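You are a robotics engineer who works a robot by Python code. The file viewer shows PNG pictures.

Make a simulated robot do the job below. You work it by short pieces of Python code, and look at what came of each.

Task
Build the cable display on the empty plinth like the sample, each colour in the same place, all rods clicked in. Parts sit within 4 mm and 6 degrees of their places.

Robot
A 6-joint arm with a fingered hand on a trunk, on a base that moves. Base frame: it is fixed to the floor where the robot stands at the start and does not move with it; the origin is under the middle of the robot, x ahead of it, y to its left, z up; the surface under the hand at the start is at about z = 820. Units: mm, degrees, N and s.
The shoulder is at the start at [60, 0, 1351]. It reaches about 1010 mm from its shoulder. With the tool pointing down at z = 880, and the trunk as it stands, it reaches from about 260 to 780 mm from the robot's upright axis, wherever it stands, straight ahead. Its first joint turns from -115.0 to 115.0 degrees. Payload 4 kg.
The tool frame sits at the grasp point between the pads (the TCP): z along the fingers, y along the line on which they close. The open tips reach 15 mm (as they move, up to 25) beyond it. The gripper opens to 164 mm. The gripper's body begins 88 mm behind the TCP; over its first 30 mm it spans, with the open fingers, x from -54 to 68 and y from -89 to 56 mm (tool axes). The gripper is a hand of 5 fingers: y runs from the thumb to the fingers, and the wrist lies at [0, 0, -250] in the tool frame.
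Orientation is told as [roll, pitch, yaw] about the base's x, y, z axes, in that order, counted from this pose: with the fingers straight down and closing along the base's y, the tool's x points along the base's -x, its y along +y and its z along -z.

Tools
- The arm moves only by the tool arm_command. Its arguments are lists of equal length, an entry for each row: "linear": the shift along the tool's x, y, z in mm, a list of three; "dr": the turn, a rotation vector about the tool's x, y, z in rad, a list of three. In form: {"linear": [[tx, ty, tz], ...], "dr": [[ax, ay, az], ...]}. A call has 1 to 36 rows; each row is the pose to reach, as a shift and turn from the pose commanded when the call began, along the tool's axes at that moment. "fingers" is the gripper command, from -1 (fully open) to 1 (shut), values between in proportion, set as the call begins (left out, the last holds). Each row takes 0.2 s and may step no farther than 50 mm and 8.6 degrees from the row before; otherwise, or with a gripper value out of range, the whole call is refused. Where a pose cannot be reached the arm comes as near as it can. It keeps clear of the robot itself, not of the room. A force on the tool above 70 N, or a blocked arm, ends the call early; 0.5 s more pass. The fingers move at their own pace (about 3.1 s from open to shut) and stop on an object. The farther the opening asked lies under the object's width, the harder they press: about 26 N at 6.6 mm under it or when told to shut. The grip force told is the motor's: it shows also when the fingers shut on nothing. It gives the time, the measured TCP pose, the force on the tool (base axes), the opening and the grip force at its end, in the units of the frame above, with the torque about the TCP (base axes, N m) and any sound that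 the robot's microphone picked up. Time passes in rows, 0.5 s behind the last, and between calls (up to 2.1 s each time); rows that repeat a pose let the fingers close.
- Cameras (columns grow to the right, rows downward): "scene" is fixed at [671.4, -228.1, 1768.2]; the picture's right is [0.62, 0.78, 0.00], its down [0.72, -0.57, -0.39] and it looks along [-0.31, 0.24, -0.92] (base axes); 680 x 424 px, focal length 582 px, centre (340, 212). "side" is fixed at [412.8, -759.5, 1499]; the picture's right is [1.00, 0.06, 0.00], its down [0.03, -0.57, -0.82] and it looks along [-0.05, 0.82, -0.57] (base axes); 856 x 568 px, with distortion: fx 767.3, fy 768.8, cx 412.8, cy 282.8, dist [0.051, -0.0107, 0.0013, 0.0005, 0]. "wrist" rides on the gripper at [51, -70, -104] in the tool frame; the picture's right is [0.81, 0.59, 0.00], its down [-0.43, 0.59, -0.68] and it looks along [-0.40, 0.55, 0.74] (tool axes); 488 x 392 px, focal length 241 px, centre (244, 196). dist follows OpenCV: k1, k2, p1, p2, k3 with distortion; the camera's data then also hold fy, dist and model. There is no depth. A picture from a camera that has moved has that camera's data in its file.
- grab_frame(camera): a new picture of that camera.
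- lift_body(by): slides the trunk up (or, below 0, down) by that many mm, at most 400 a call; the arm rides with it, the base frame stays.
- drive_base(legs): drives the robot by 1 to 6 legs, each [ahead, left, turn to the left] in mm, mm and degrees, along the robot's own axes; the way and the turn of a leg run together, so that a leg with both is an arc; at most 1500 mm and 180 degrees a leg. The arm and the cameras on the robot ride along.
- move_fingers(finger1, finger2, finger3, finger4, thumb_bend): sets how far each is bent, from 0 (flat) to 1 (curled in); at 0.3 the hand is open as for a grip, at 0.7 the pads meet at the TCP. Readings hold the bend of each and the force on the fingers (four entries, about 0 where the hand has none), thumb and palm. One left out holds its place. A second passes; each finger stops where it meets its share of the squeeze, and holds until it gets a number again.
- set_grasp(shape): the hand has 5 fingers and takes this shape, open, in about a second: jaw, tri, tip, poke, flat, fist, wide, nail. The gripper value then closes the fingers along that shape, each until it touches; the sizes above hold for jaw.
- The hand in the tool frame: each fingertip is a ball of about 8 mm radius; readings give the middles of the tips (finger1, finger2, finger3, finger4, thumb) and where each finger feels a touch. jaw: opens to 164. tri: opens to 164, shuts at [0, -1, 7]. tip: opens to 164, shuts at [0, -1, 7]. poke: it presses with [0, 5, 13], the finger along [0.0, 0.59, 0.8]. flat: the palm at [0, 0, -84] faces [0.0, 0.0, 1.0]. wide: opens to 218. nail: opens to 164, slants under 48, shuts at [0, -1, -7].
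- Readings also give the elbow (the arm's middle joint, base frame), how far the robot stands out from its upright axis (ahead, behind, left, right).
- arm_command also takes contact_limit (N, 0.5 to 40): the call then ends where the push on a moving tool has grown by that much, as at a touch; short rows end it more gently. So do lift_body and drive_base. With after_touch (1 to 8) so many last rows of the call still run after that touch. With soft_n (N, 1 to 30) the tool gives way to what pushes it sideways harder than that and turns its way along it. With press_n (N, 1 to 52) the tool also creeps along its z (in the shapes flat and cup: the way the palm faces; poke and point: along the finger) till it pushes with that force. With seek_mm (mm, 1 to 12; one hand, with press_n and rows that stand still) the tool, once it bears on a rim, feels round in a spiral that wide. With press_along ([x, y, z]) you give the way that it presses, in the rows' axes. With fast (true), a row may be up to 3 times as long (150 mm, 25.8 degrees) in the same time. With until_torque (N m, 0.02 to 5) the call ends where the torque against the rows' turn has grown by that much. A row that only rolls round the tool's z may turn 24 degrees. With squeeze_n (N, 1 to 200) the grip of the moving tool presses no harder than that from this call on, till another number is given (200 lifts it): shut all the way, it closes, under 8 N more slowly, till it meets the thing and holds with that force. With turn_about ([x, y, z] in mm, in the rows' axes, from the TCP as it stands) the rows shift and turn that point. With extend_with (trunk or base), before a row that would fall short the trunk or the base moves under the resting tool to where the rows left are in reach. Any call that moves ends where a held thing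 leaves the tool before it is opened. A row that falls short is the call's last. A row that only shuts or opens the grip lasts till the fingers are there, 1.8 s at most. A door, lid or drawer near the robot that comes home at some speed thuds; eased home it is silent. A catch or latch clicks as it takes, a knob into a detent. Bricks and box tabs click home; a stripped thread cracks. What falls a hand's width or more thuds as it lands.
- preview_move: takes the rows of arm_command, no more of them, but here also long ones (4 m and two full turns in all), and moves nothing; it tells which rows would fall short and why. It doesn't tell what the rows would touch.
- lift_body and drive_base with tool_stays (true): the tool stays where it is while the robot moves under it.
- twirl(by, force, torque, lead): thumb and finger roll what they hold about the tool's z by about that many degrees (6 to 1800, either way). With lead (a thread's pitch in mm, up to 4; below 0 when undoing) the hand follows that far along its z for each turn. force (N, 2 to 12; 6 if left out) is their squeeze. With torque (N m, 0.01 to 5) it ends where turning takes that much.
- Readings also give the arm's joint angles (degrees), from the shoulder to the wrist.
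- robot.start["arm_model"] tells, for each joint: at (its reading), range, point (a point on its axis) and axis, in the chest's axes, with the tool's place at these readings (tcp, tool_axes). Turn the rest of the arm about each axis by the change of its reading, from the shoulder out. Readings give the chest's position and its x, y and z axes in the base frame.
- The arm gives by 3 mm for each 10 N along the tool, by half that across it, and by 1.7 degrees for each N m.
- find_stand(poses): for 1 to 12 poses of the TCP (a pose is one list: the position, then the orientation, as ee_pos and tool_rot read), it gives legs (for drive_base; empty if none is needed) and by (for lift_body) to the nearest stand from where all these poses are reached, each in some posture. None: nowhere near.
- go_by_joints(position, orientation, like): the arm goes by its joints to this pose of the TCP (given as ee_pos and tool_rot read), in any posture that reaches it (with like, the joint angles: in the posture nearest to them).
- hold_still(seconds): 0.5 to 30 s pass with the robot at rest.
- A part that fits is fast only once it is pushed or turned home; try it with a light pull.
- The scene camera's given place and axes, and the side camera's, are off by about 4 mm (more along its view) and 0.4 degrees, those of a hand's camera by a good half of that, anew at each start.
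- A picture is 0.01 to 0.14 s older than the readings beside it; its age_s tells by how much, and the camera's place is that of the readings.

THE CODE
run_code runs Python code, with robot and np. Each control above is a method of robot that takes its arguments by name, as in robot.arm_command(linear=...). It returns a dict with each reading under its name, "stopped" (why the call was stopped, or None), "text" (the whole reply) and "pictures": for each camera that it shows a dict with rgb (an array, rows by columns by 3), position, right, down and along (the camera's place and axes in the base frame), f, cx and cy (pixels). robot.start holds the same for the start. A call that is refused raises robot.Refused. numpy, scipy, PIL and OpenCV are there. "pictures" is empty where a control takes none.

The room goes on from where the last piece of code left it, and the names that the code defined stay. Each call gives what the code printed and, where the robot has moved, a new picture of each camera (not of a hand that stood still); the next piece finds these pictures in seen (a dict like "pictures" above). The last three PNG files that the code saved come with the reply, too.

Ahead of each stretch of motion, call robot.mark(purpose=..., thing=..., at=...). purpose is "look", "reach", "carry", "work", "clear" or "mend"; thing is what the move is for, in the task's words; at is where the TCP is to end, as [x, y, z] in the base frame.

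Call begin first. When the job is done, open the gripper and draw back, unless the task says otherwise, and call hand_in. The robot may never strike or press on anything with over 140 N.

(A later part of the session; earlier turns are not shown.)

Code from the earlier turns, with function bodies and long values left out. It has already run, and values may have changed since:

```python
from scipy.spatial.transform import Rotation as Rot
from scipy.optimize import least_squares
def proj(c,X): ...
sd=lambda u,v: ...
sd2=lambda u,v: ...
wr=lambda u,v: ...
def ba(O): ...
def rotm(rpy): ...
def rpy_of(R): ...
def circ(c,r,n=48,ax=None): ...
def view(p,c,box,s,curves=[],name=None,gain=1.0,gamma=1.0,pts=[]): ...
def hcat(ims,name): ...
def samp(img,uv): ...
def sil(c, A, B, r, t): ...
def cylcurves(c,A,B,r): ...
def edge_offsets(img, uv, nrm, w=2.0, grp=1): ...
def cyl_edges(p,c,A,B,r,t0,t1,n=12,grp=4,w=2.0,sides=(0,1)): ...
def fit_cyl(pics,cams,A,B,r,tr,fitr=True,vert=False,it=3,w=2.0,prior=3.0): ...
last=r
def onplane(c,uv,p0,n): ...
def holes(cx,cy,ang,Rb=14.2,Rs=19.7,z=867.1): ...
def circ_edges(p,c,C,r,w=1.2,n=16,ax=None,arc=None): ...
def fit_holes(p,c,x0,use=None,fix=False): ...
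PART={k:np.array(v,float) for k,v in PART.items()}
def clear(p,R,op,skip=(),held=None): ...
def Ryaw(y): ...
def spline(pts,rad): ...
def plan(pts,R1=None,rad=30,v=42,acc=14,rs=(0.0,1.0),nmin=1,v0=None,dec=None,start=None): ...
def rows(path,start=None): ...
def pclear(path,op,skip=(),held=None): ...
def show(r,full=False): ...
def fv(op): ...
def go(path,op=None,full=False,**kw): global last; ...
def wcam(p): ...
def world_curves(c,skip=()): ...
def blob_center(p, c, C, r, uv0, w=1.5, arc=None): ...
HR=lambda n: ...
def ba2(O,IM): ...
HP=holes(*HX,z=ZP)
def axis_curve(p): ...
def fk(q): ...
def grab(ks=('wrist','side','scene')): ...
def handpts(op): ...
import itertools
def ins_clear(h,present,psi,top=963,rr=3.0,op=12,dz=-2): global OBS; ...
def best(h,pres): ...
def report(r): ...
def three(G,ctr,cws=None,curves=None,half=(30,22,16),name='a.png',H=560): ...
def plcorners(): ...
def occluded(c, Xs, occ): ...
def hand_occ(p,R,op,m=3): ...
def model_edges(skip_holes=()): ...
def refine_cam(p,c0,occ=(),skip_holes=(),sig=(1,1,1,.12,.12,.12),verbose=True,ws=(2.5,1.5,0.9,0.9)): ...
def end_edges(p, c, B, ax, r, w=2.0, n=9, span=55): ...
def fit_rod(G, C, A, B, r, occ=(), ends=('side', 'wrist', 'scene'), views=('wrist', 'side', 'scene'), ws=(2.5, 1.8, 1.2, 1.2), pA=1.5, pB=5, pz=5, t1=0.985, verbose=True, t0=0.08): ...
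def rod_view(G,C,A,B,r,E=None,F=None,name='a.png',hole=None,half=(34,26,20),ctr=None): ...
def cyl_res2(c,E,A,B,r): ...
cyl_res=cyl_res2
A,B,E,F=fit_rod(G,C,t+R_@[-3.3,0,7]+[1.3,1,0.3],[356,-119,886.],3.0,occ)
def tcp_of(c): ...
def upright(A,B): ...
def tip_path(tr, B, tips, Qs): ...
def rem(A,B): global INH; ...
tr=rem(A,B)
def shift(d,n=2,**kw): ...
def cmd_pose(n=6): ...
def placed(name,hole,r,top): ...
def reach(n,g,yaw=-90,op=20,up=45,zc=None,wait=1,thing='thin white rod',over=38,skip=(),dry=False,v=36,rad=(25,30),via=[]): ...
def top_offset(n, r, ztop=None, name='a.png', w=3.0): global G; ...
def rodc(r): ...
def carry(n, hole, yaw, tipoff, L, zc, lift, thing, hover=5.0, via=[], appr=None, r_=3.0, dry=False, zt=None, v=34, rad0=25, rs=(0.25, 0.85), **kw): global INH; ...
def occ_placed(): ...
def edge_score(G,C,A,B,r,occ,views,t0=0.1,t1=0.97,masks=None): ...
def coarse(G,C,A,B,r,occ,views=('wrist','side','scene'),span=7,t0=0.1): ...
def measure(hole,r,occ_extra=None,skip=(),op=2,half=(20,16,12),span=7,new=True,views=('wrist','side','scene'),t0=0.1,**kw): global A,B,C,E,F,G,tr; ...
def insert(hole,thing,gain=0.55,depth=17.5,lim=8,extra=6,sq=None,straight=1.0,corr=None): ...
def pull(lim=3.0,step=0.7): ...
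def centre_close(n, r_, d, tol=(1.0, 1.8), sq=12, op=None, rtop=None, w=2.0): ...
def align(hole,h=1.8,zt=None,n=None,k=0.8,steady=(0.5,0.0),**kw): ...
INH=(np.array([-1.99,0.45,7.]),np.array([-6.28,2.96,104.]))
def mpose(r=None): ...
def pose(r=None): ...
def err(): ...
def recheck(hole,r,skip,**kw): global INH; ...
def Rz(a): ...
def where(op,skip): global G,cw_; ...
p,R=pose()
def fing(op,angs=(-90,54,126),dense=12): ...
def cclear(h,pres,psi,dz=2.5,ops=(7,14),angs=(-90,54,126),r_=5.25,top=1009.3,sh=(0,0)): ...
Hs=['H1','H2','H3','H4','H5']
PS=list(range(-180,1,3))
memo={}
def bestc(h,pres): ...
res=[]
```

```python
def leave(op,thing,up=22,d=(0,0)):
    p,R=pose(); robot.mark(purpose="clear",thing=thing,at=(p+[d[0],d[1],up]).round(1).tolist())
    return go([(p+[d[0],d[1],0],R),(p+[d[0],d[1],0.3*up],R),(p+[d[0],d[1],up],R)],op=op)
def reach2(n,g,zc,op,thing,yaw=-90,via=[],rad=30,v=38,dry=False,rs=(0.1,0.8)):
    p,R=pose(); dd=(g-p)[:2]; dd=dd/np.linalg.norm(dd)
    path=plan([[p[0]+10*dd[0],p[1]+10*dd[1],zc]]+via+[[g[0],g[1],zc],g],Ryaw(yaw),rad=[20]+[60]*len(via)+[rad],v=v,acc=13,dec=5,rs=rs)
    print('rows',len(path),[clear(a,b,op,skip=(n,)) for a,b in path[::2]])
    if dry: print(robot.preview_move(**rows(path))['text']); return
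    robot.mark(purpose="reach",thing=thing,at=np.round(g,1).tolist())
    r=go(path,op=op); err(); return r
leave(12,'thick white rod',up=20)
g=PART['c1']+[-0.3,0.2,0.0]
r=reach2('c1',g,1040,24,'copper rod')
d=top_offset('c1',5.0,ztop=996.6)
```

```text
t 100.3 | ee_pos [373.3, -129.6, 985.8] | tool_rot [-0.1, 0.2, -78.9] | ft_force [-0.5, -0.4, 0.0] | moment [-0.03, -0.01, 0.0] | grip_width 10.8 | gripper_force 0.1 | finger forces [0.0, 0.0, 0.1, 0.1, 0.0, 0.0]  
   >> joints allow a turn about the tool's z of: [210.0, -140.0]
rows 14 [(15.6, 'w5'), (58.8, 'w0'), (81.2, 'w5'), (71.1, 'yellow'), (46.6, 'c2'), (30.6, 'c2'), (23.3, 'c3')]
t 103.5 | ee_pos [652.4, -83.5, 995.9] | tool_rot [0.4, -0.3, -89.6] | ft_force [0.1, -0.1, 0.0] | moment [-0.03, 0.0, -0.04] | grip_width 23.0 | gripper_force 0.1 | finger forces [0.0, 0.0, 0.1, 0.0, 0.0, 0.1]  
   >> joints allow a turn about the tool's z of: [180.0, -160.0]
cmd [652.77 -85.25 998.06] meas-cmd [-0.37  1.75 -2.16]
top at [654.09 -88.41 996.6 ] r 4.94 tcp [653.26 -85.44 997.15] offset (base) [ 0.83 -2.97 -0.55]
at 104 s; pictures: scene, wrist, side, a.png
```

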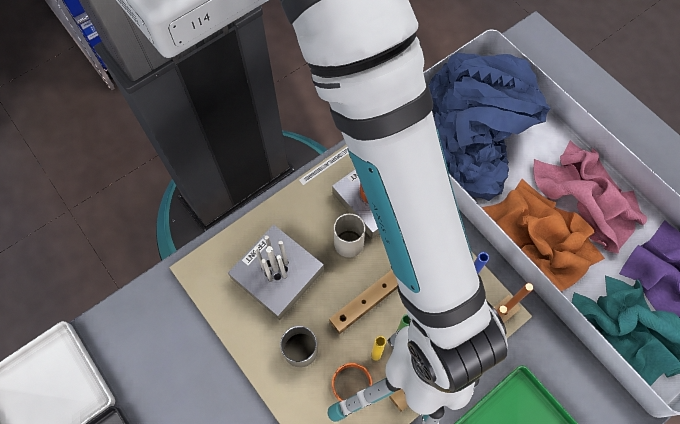

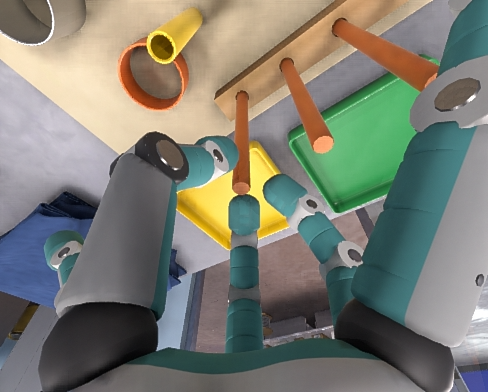

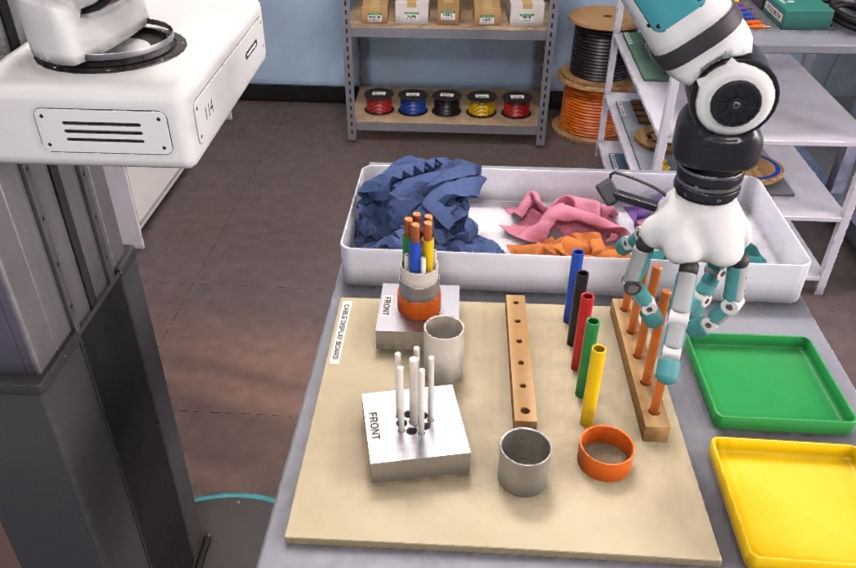

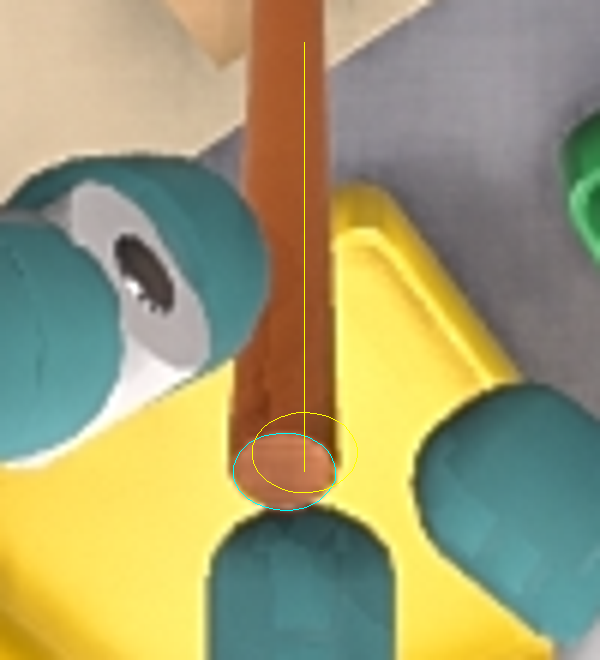

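```python
shift([0.3,-1.9,0]); 
d=top_offset('c1',5.0,ztop=996.6,w=2.0)
if abs(d[1])<1.6 and abs(d[0])<2.4:
    r=go([pose()],op=0,squeeze_n=14)
```

```text
t 104.4 | ee_pos [652.6, -87.5, 998.0] | tool_rot [0.4, -0.3, -89.6] | ft_force [0.1, -0.5, -0.1] | moment [0.0, 0.04, 0.02] | grip_width 23.0 | gripper_force 0.1 | finger forces [0.0, 0.0, 0.1, 0.0, 0.1, 0.0]  
   >> joints allow a turn about the tool's z of: [180.0, -160.0]
top at [653.81 -87.69 996.6 ] r 4.91 tcp [652.8  -87.58 998.15] offset (base) [ 1.02 -0.11 -1.55]
t 105.9 | ee_pos [652.6, -87.6, 997.5] | tool_rot [0.4, -0.3, -89.6] | ft_force [0.1, -1.6, -0.9] | moment [-0.01, -0.02, 0.03] | grip_width 5.5 | gripper_force 14.1 | finger forces [0.0, 8.7, 7.9, 0.0, 12.7, 0.0]  
   >> mean force: [-0.06, 0.0, -0.02]
   >> touch: [-, [3.0, 5.8, 6.5], [-3.1, 4.7, 6.5], -, [1.5, -4.5, 5.6]]
   >> joints allow a turn about the tool's z of: [180.0, -160.0]
at 106 s; pictures: scene, wrist, side, a.png
```

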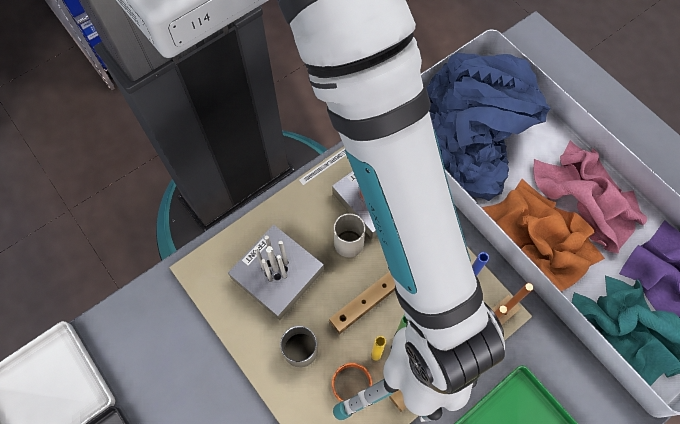

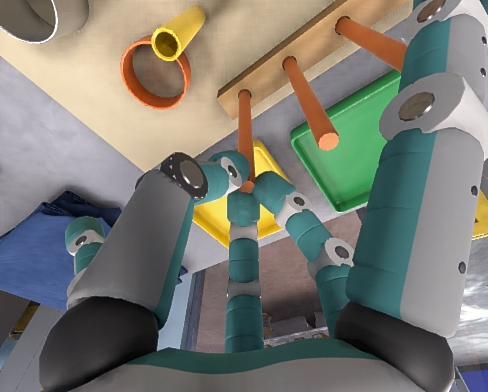

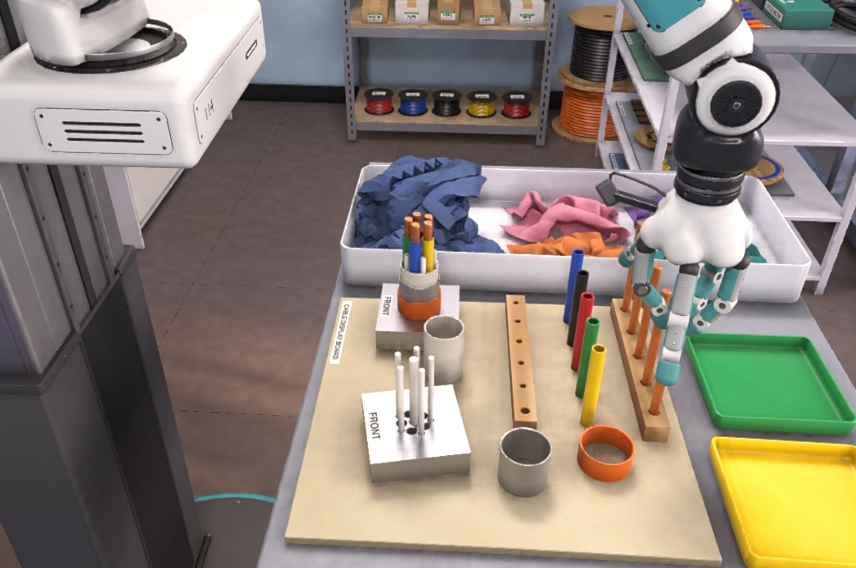

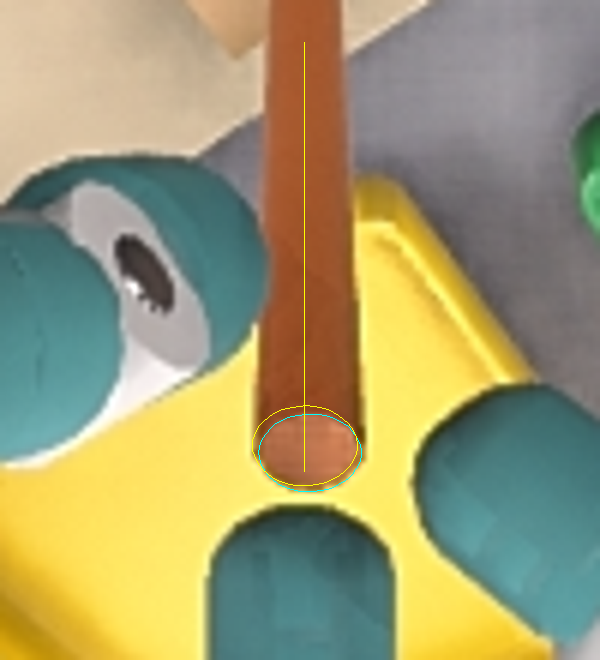

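```python
r=carry('c1','H1',-90,(0.7,0),153.5,1142,145,'copper rod',r_=5.25,hover=9,zt=963,rad0=55,dry=True,v=40)
r=carry('c1','H1',-90,(0.7,0),153.5,1142,145,'copper rod',r_=5.25,hover=9,zt=963,rad0=55,v=40); err()
SK=('h0','h1','h2','h3','h4','h5')
measure('H1',5.25,skip=SK,op=6,half=(26,20,14),span=9,ends=('side',),pz=2)
```

```text
rows 17 clear [(32.5, 'c2'), (40.1, 'c2'), (48.5, 'yellow'), (48.1, 'yellow'), (76.9, 'w5'), (30.8, 'w5'), (25.4, 'w0'), (14.5, 'w2')]
rows 17 clear [(32.5, 'c2'), (40.1, 'c2'), (48.5, 'yellow'), (48.1, 'yellow'), (76.9, 'w5'), (30.8, 'w5'), (25.4, 'w0'), (14.5, 'w2')]
t 109.9 | ee_pos [361.7, -132.1, 1127.1] | tool_rot [-0.5, 0.1, -90.0] | ft_force [-0.3, -0.1, -1.4] | moment [0.03, 0.04, 0.0] | grip_width 5.3 | gripper_force 14.4 | finger forces [0.0, 10.0, 7.9, 0.0, 12.5, 0.0]  
   >> touch: [-, [4.1, 6.3, 6.5], [-2.7, 6.0, 6.6], -, [0.9, -3.1, 6.5]]
   >> joints allow a turn about the tool's z of: [190.0, -150.0]
fk [ 360.45 -132.35 1127.88] [23.7, 6.7, 0.0, 140.6, -0.2, 33.1, -23.6] [None, [4.1, 6.3, 6.5], [-2.7, 6.0, 6.6], None, [0.9, -3.1, 6.5]]
cmd [ 362.12 -132.74 1126.98] meas-cmd [-0.42  0.64  0.12]
cam fix [ 0.17  1.48 -2.34 -0.02 -0.23  0.02] n 115 med 0.09
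coarse [ 364.2  -132.16 1117.85] [ 360.51 -132.57  971.36]
rod A [ 364.5  -131.71 1117.85] B [ 360.29 -132.47  972.27] r {'wrist': 5.25, 'side': 5.49, 'scene': 5.24} {'wrist': (45, 0.04), 'side': (47, 0.05), 'scene': (36, 0.03)}
in hand [0.26 1.8  7.  ] [ -1.1   -1.59 152.59] tcp [ 362.74 -132.   1124.85] [ -0.32   0.24 -89.93]
tip-hole [ -1.4   -0.4  102.77] lean [1.66 0.3 ]
at 110 s; pictures: scene, wrist, side, a.png
```

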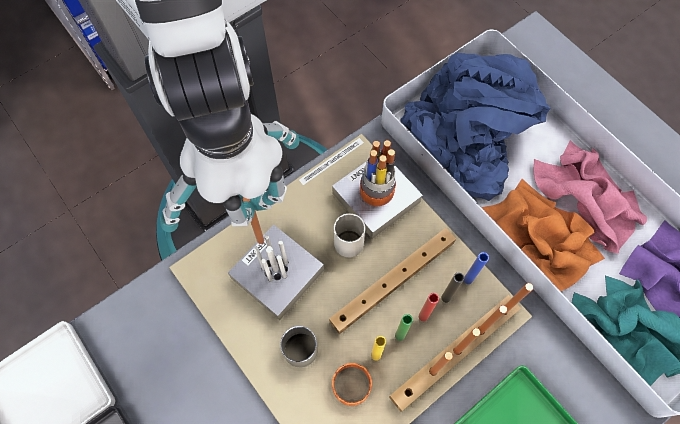

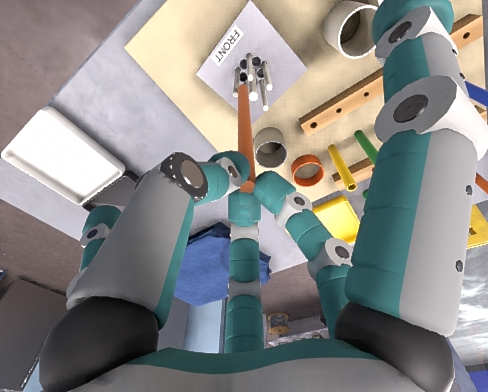

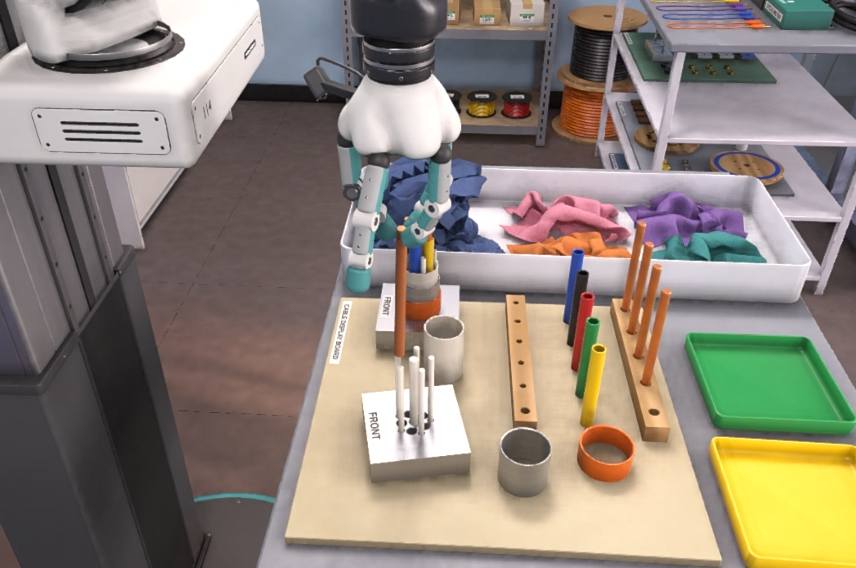

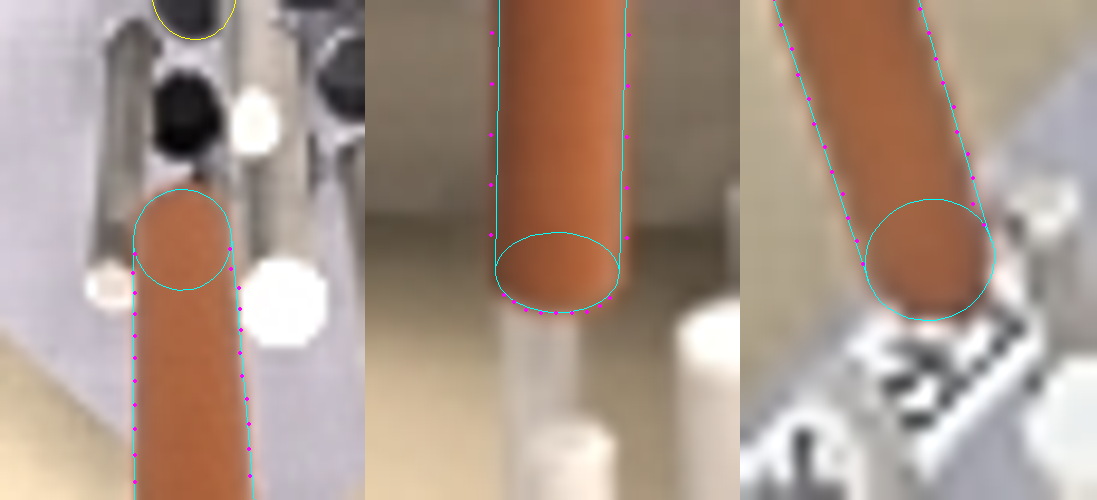

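```python
def lower(hole,dz,thing,tilt=1.0,v=24,bias=(0,0),lim=None,yaw=0):
    Q=upright(A,B).as_rotvec()*tilt; e=(HP[hole]-B)[:2]+bias
    zs=[2.5,8]; 
    while dz-zs[-1]>0.01:
        rem_=dz-zs[-1]; step=min(v,(zs[-1]-zs[-2])+8,max(3,0.55*rem_)); zs.append(min(dz,zs[-1]+step))
    ul=[0.6,1]+[1]*(len(zs)-2); ut=[min(1,(i+1)/4) for i in range(len(zs))]
    path=tip_path(tr,B,[B+np.r_[e*a,-z] for a,z in zip(ul,zs)],[Rot.from_rotvec(Q*u) for u in ut])
    robot.mark(purpose="carry",thing=thing,at=path[-1][0].round(1).tolist())
    r=go(path,**({'contact_limit':lim} if lim else {})); err(); return r
r=lower('H1',99,'copper rod')
INH=(INH[0],INH[1]+[0,0,0.8])
recheck('H1',5.25,SK,op=6,half=(26,20,14))
```

```text
t 111.9 | ee_pos [361.2, -134.9, 1026.6] | tool_rot [1.5, 0.5, -89.8] | ft_force [-0.9, -0.5, -1.4] | moment [0.01, 0.01, -0.01] | grip_width 5.6 | gripper_force 14.0 | finger forces [0.0, 9.7, 7.9, 0.0, 12.2, 0.0]  
   >> touch: [-, [4.3, 6.0, 7.6], [-2.8, 6.0, 6.0], -, [1.5, -3.4, 6.1]]
   >> joints allow a turn about the tool's z of: [200.0, -140.0]
cmd [ 359.71 -133.1  1027.95] meas-cmd [ 1.49 -1.8  -1.35]
cam fix [-0.22  2.02 -2.24 -0.04 -0.02  0.01] n 102 med 0.11
rod A [ 363.4  -132.28 1019.62] B [ 363.83 -133.35  873.18] r {'wrist': 5.26, 'side': 5.37, 'scene': 5.29} {'wrist': (24, 0.05), 'side': (30, 0.07), 'scene': (9, 0.09)}
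in hand [0.58 1.16 6.98] [ -1.7   -2.51 153.36] tcp [ 362.05 -132.92 1026.56] [  1.6    0.47 -89.91]
tip-hole [ 2.13 -1.28  3.68] lean [-0.17  0.42]
at 112 s; pictures: scene, wrist, side, a.png
```

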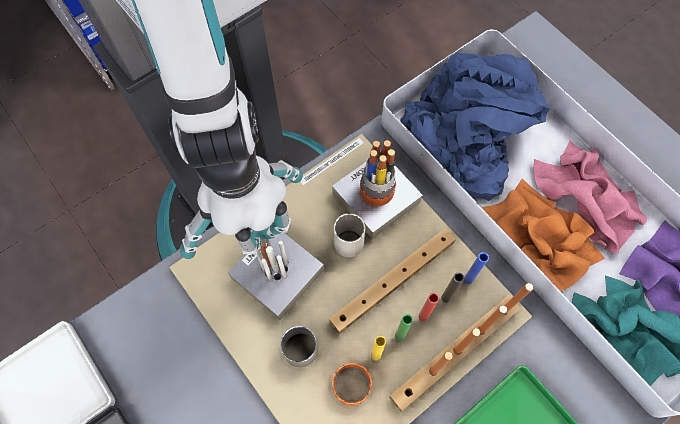

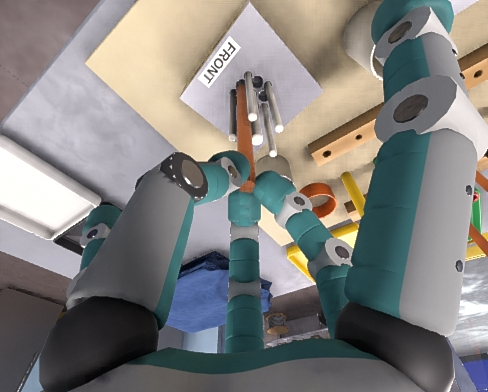

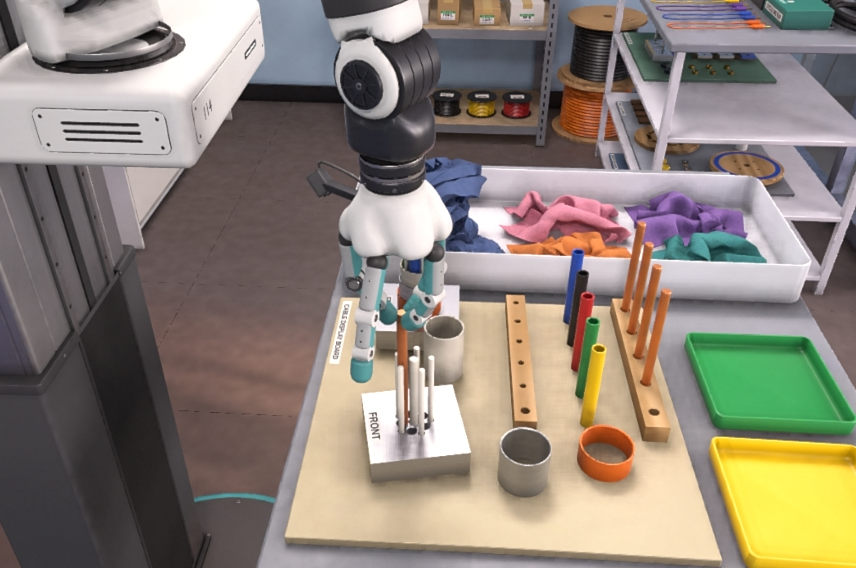

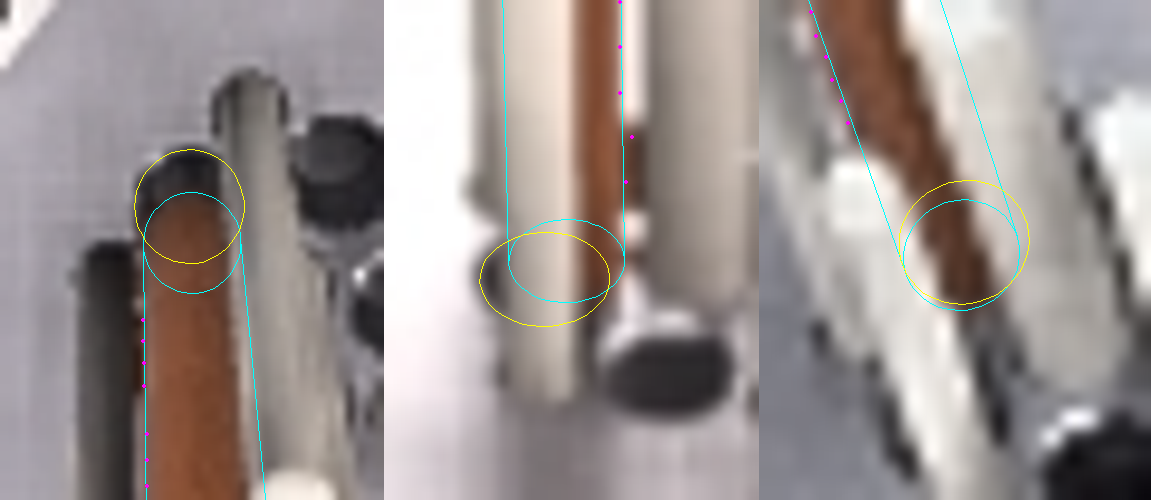

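```python
def insert(hole,thing,corr,depth=15,lim=9,extra=7,straight=1.0):
    p,R=pose(); e=np.array(corr,float); h=B[2]-HP[hole][2]
    s=-((A-B)[:2])*straight
    zs=[0.15*h,0.55*h,h+0.8,h+3,h+6,h+9.3]; z=zs[-1]
    while z<h+depth+extra: z+=3.0; zs.append(z)
    path=[(p+np.r_[e+s*np.clip((z-h-2.0)/7,0,1),-z],R) for z in zs]
    robot.mark(purpose="work",thing=thing,at=(p+np.r_[e+s,-h-depth]).round(1).tolist())
    r=go(path,contact_limit=lim); print('depth',round(p[2]-r['ee_pos'][2]-h,1)); return r
def pull(lim=3.5,step=0.7,w=0):
    p,R=pose(); f=max(0,last['ft_force'][2]); n=int(np.ceil((4.2+0.5*f)/step))
    r=go([(p+[0,0,step*(i+1)],R) for i in range(n)],contact_limit=lim+f+w); print('rose',round(r['ee_pos'][2]-p[2],2)); return r
r=insert('H1','copper rod',(-1.5,0.9))
if 'snap' in r['text']: r=pull(w=1.2)
```

```text
t 114.6 | ee_pos [358.7, -132.5, 1007.9] | tool_rot [1.4, 0.5, -90.0] | ft_force [-0.5, 2.0, 2.0] | moment [0.02, 0.01, 0.01] | grip_width 6.0 | gripper_force 14.1 | finger forces [0.0, 10.7, 8.1, 0.0, 13.3, 0.1] | STOP stopped in row 11: the force on the tool changed by as much as was asked; the commanded pose now lies on the row's line, as far along as the tool got
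   >> touch: [-, [4.2, 6.6, 6.5], [-2.9, 5.6, 5.5], -, [1.7, -3.6, 6.1]]
   >> joints allow a turn about the tool's z of: [200.0, -140.0]
   >> heard: snap
   >> stopped in row 11: the force on the tool changed by as much as was asked; the commanded pose now lies on the row's line, as far along as the tool got
depth 16.4
t 116.8 | ee_pos [358.1, -133.1, 1009.7] | tool_rot [1.6, 0.4, -89.9] | ft_force [0.0, -0.5, -0.5] | moment [-0.03, 0.0, 0.01] | grip_width 5.9 | gripper_force 14.1 | finger forces [0.1, 9.6, 8.1, 0.0, 11.9, 0.1] | STOP stopped in row 8: the force on the tool changed by as much as was asked; the commanded pose now lies on the row's line, as far along as the tool got
   >> touch: [-, [4.0, 5.6, 5.8], [-1.8, 5.5, 6.4], -, [0.1, -3.7, 6.4]]
   >> joints allow a turn about the tool's z of: [200.0, -140.0]
   >> heard: pop
   >> stopped in row 8: the force on the tool changed by as much as was asked; the commanded pose now lies on the row's line, as far along as the tool got
rose 2.59
at 117 s; pictures: scene, wrist, side
```

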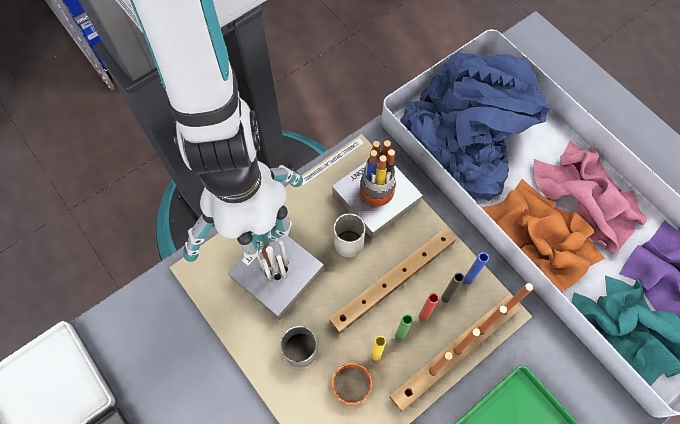

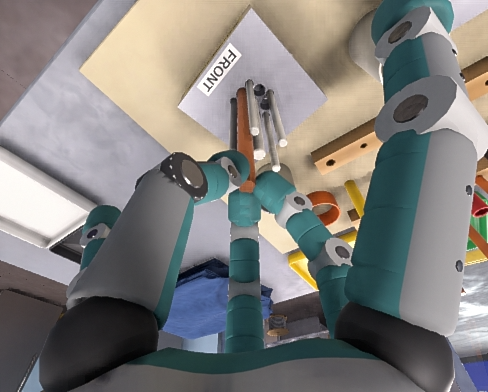

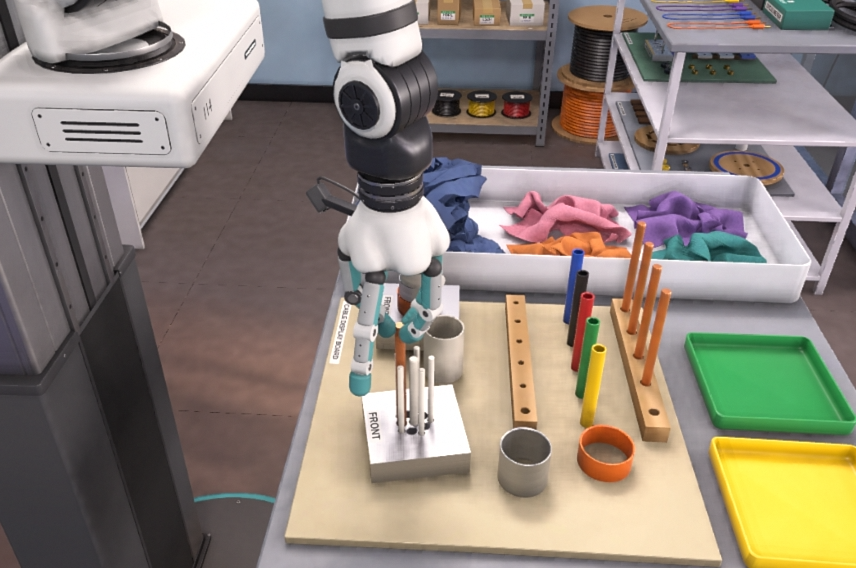

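```python
p,R=pose()
robot.mark(purpose="mend",thing="copper rod",at=(p+[0,0,17]).round(1).tolist())
r=go([(p+[0,0,z],R) for z in (3,9,14.5,17)]); err()
measure('H1',5.25,skip=SK,op=6,half=(26,20,14),span=0,pA=1,pB=2,ws=(1.5,1.0,0.8))
```

```text
t 118.1 | ee_pos [358.6, -134.7, 1026.0] | tool_rot [1.6, 0.5, -90.0] | ft_force [0.6, 0.1, -0.7] | moment [-0.01, -0.01, -0.01] | grip_width 6.1 | gripper_force 14.2 | finger forces [0.0, 10.2, 8.1, 0.1, 11.9, 0.1]  
   >> touch: [-, [3.5, 6.3, 5.9], [-2.2, 4.9, 6.3], -, [1.1, -5.0, 5.4]]
   >> joints allow a turn about the tool's z of: [200.0, -140.0]
cmd [ 358.35 -132.84 1027.47] meas-cmd [ 0.25 -1.86 -1.47]
cam fix [ 0.95  0.67 -1.84 -0.   -0.02 -0.01] n 97 med 0.12
rod A [ 361.32 -132.42 1018.56] B [ 363.12 -133.2   872.12] r {'wrist': 5.34, 'side': 5.37, 'scene': 5.22} {'wrist': (27, 0.05), 'side': (31, 0.06), 'scene': (11, 0.08)}
in hand [0.88 1.03 6.98] [ -1.23  -1.2  153.4 ] tcp [ 360.1  -133.37 1025.5 ] [  1.58   0.52 -89.89]
tip-hole [ 1.43 -1.13  2.62] lean [-0.71  0.31]
at 118 s; pictures: scene, wrist, side, a.png
```

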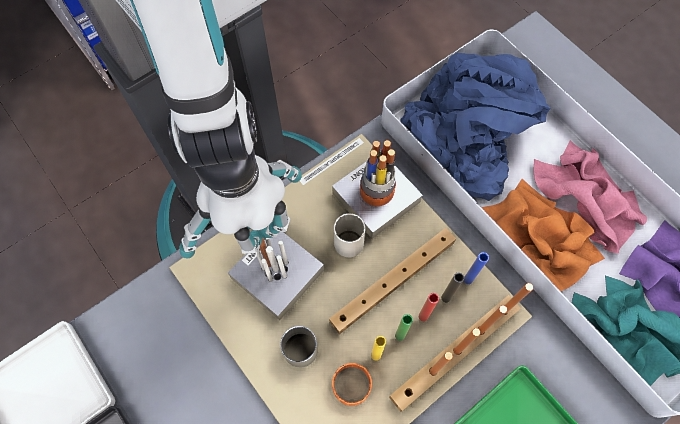

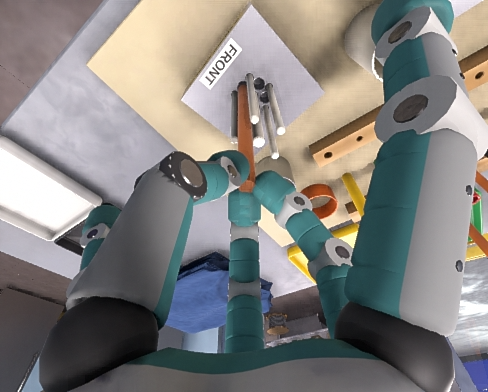

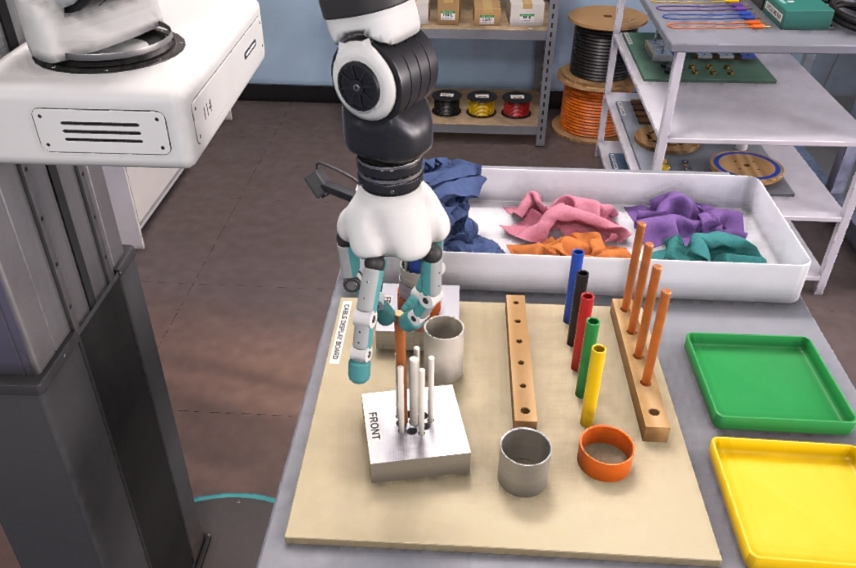

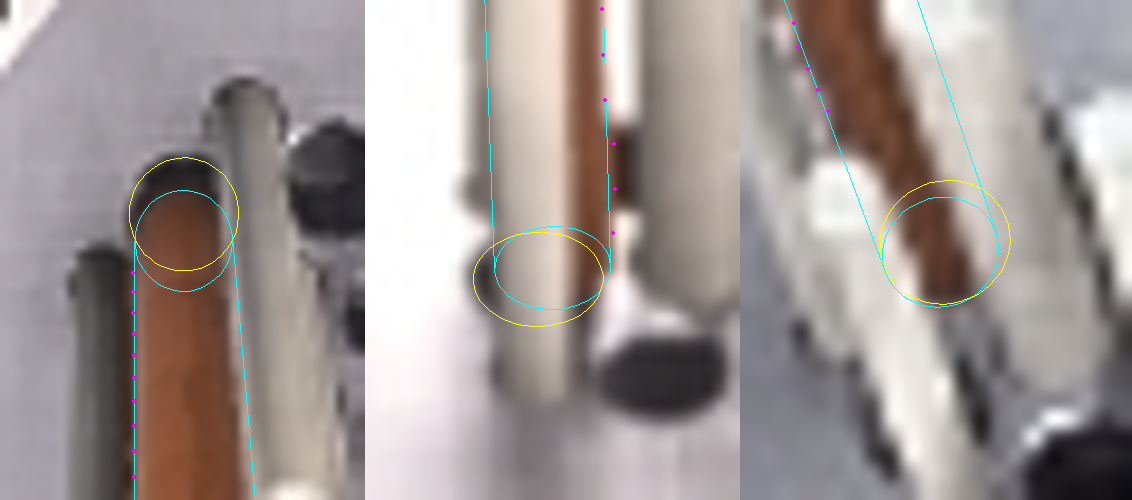

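```python
def pull(lim=3.0,step=0.55,w=0):
    p,R=pose(); f=max(0,last['ft_force'][2]); n=int(np.ceil((4.2+0.6*f)/step))
    r=go([(p+[0,0,step*(i+1)],R) for i in range(n)],contact_limit=lim+f+w); print('rose',round(r['ee_pos'][2]-p[2],2)); return r
r=insert('H1','copper rod',(-0.7,0.6),lim=11)
if 'snap' in r['text']: r=pull(w=0.6)
```

```text
t 119.9 | ee_pos [358.8, -132.9, 1024.0] | tool_rot [1.6, 0.5, -90.0] | ft_force [-0.8, -0.4, 2.7] | moment [0.01, -0.02, -0.01] | grip_width 6.1 | gripper_force 14.0 | finger forces [0.0, 11.0, 8.3, 0.0, 13.1, 0.1] | STOP stopped in row 6: the force on the tool changed by as much as was asked; the commanded pose now lies on the row's line, as far along as the tool got
   >> touch: [-, [3.9, 6.0, 5.9], [-1.8, 5.2, 5.8], -, [2.0, -5.2, 7.2]]
   >> joints allow a turn about the tool's z of: [200.0, -140.0]
   >> stopped in row 6: the force on the tool changed by as much as was asked; the commanded pose now lies on the row's line, as far along as the tool got
depth 0.9
at 120 s; pictures: scene, wrist, side
```

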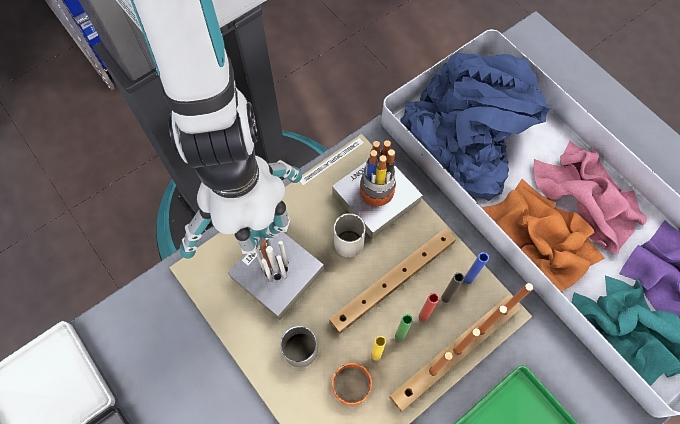

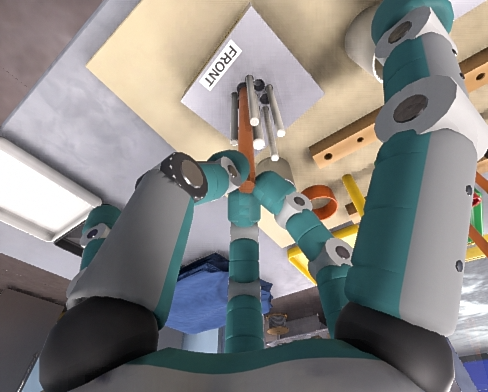

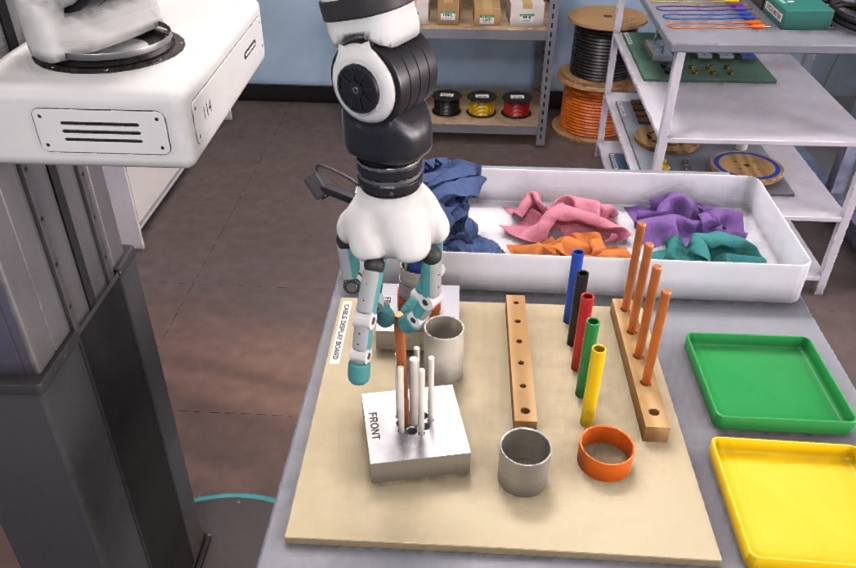

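```python
err()
measure('H1',5.25,skip=SK,op=6,half=(26,20,14),span=0,pA=1,pB=2,ws=(1.5,1.0,0.8))
```

```text
cmd [ 357.61 -132.09 1023.21] meas-cmd [ 1.19 -0.81  0.79]
cam fix [ 1.27  1.47 -1.14 -0.02 -0.07 -0.05] n 97 med 0.11
rod A [ 360.9  -132.44 1016.75] B [ 364.98 -132.43  870.31] r {'wrist': 5.55, 'side': 5.3, 'scene': 5.33} {'wrist': (26, 0.08), 'side': (29, 0.05), 'scene': (11, 0.07)}
in hand [0.25 1.09 6.98] [ -0.97   1.02 153.47] tcp [ 359.62 -132.74 1023.69] [  1.62   0.48 -89.97]
tip-hole [ 3.29 -0.36  0.81] lean [-1.59 -0.  ]
at 120 s; pictures: scene, wrist, side, a.png
```

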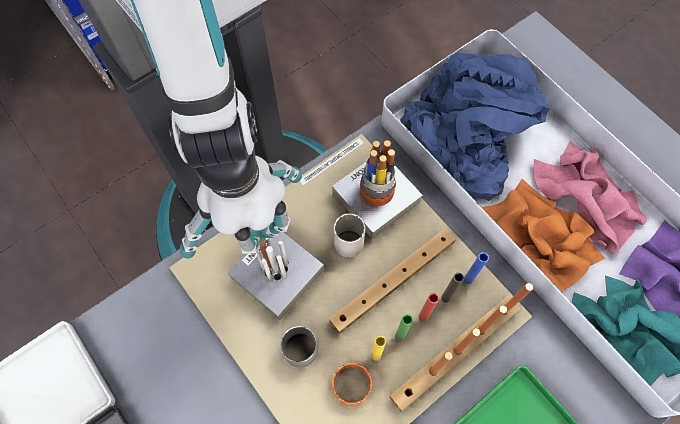

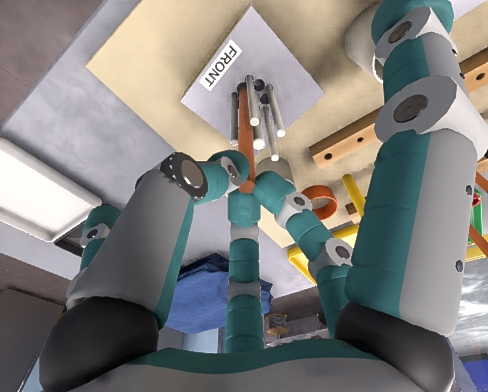

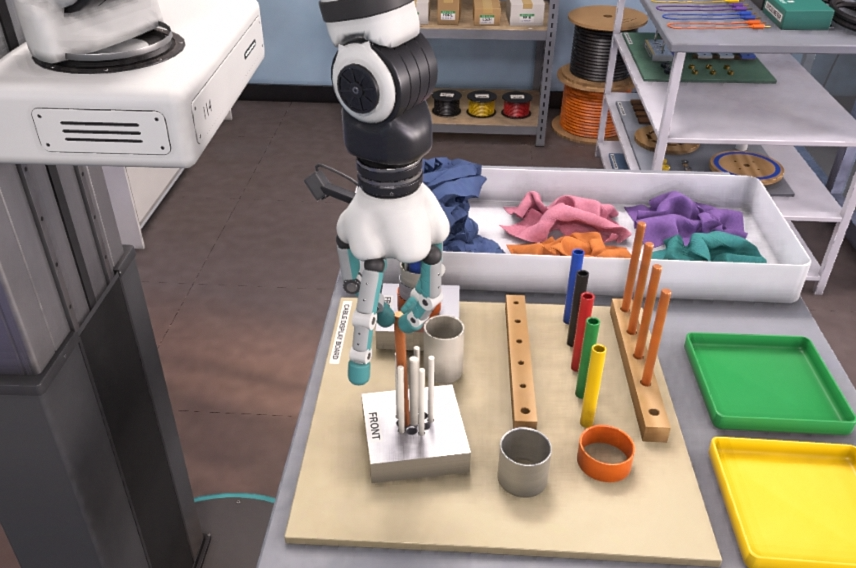

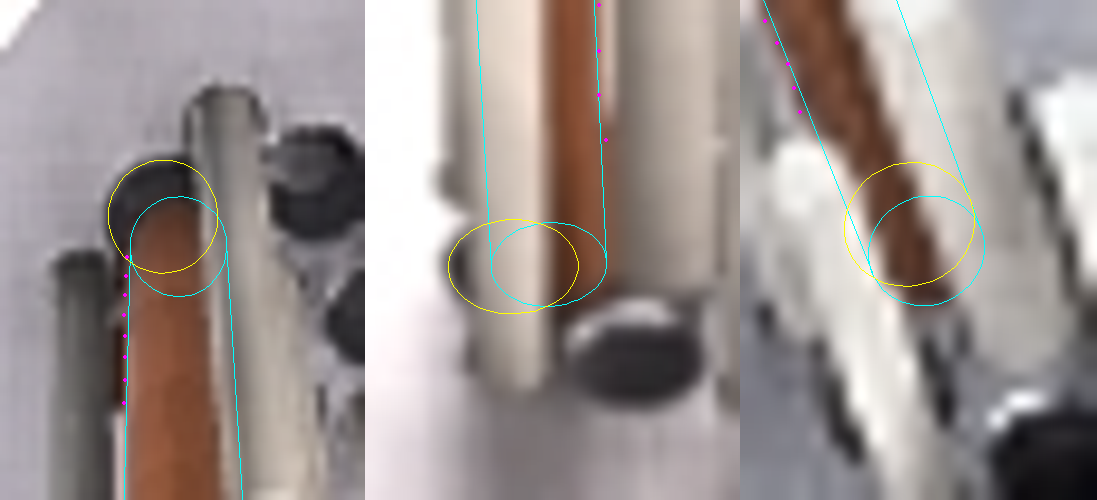

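```python
Q=upright(A,B).as_rotvec(); T=np.r_[HP['H1'][:2]+[0.2,0],B[2]+2.6]
tips=[B+[0,0,2.2],B+(T-B)*[0.6,0.6,1],T]
path=tip_path(tr,B,tips,[Rot.from_rotvec(Q*u) for u in (0,0.6,1)])
r=go(path); err()
measure('H1',5.25,skip=SK,op=6,half=(26,20,14),span=0,pA=1,pB=2,ws=(1.5,1.0,0.8))
```

```text
t 121.0 | ee_pos [360.2, -133.1, 1026.5] | tool_rot [0.1, 0.4, -89.9] | ft_force [0.0, -0.4, -1.3] | moment [0.0, -0.02, -0.04] | grip_width 6.1 | gripper_force 13.8 | finger forces [0.0, 10.6, 8.0, 0.0, 12.5, 0.0]  
   >> touch: [-, [3.6, 6.7, 5.0], [-2.0, 5.2, 7.0], -, [0.4, -5.8, 7.1]]
   >> joints allow a turn about the tool's z of: [200.0, -140.0]
cmd [ 358.81 -131.81 1025.92] meas-cmd [ 1.39 -1.29  0.58]
cam fix [-0.04  1.85 -0.92 -0.05 -0.08 -0.01] n 101 med 0.1
rod A [ 362.2  -132.51 1019.22] B [ 363.33 -130.61  872.72] r {'wrist': 6.04, 'side': 5.27, 'scene': 5.29} {'wrist': (25, 0.06), 'side': (32, 0.04), 'scene': (13, 0.06)}
in hand [-0.7   1.07  6.97] [  0.06   1.77 153.48] tcp [ 361.11 -131.87 1026.19] [  0.17   0.45 -89.94]
tip-hole [1.63 1.46 3.22] lean [-0.44 -0.74]
at 121 s; pictures: scene, wrist, side, a.png
```

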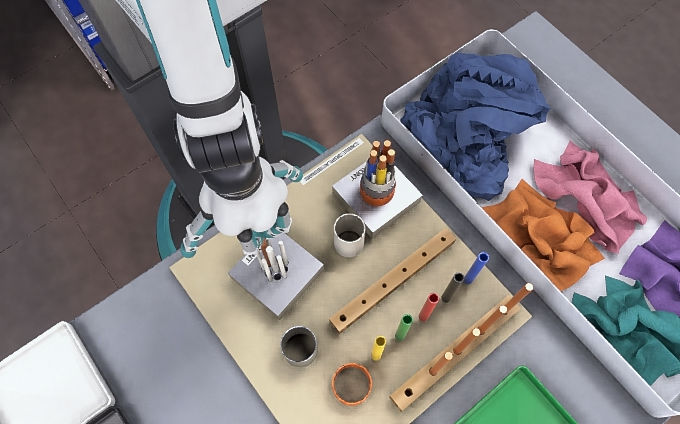

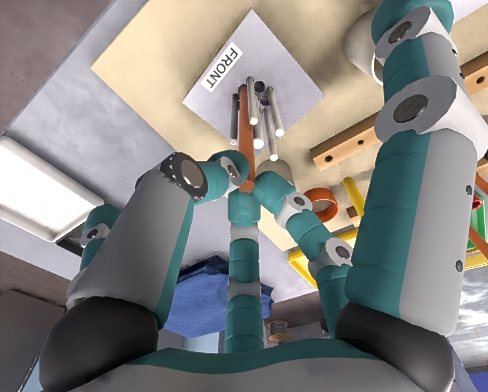

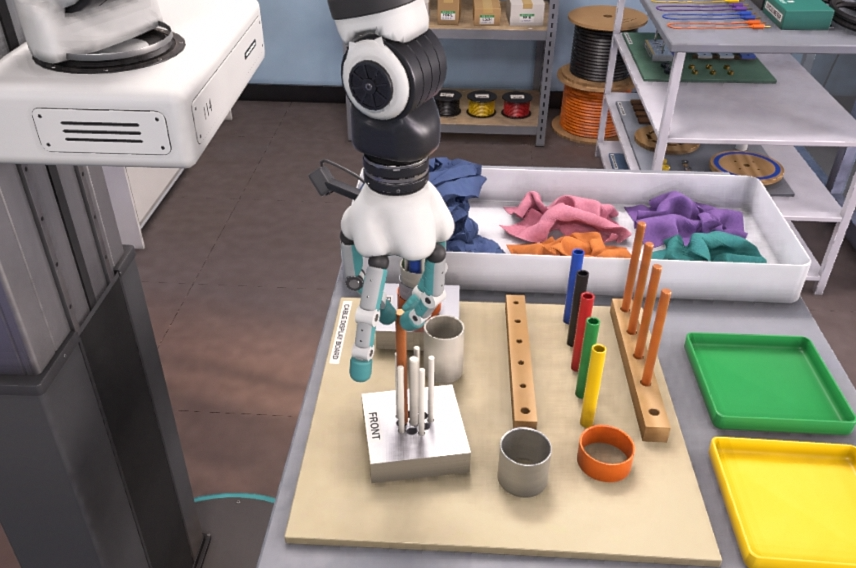

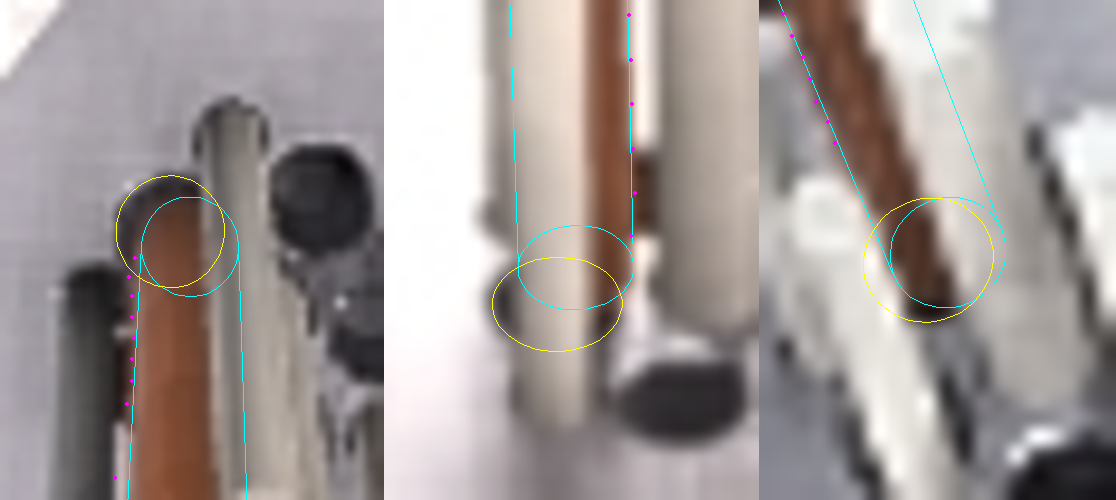

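```python
def fit_rod(G,C,A,B,r,occ=(),ends=(),views=('wrist','side','scene'),ws=(1.2,1.0,1.0),pA=1.5,pB=5,pz=5,t1=0.985,verbose=True,t0=0.08):
    A=np.array(A,float);B=np.array(B,float);A0=A.copy();B0=B.copy(); rk={'wrist':r+0.05,'side':r+0.1,'scene':r+0.03}
    for w in ws:
        E={};F={}
        for k in views:
            e=cyl_edges(G[k],C[k],A,B,rk[k],t0,t1,n=24,grp=3,w=w if k=='wrist' else min(w,1.5))
            if e:
                S_=sil(C[k],A,B,rk[k],np.array([x[1] for x in e])); Xs=S_[np.array([x[0] for x in e]),np.arange(len(e))]
                oc=occluded(C[k],Xs,occ); e=[x for x,o in zip(e,oc) if not o]
            E[k]=e
            if k in ends: F[k]=end_edges(G[k],C[k],B,B-A,rk[k],w=2.0)
        un=lambda x:(A0+[x[0],x[1],0],B0+x[2:5])
        def res(x):
            a,b=un(x); o=[cyl_res(C[k],E[k],a,b,rk[k])/((0.2 if k=='scene' else 0.15)*max(1,w)) for k in views]
            o+=[np.sum((proj(C[k],b+rk[k]*F[k][0])-F[k][1])*F[k][2],1)*np.minimum(1,F[k][3]/40)/(0.3*max(1,w)) for k in F]
            o=np.concatenate(o); o=np.sign(o)*np.sqrt(np.log1p(o*o))
            return np.r_[o,x[:2]/pA,x[2:4]/pB,x[4]/pz]
        s=least_squares(res,np.r_[(A-A0)[:2],B-B0]); A,B=un(s.x)
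    if verbose: print('rod A',A,'B',B,{k:(len(E[k]),round(float(np.median(np.abs(cyl_res(C[k],E[k],A,B,rk[k])))),2)) for k in views if E[k]})
    return A,B,E,F
INH=(np.array([0.4,1.1,7.]),np.array([-0.9,1.2,153.5]))
measure('H1',5.25,skip=SK,op=6,half=(26,20,14),span=0,pA=1,pB=2,ws=(1.2,1.0,0.8),new=False)
```

```text
cam fix [-0.04  1.85 -0.92 -0.05 -0.08 -0.01] n 101 med 0.1
rod A [ 362.12 -130.84 1019.2 ] B [ 363.26 -131.48  872.69] {'wrist': (29, 0.03), 'side': (32, 0.03), 'scene': (12, 0.03)}
in hand [0.97 0.99 7.  ] [ -0.81   1.69 153.5 ] tcp [ 361.11 -131.87 1026.19] [  0.17   0.45 -89.94]
tip-hole [1.56 0.59 3.19] lean [-0.44  0.25]
at 121 s; pictures: a.png
```

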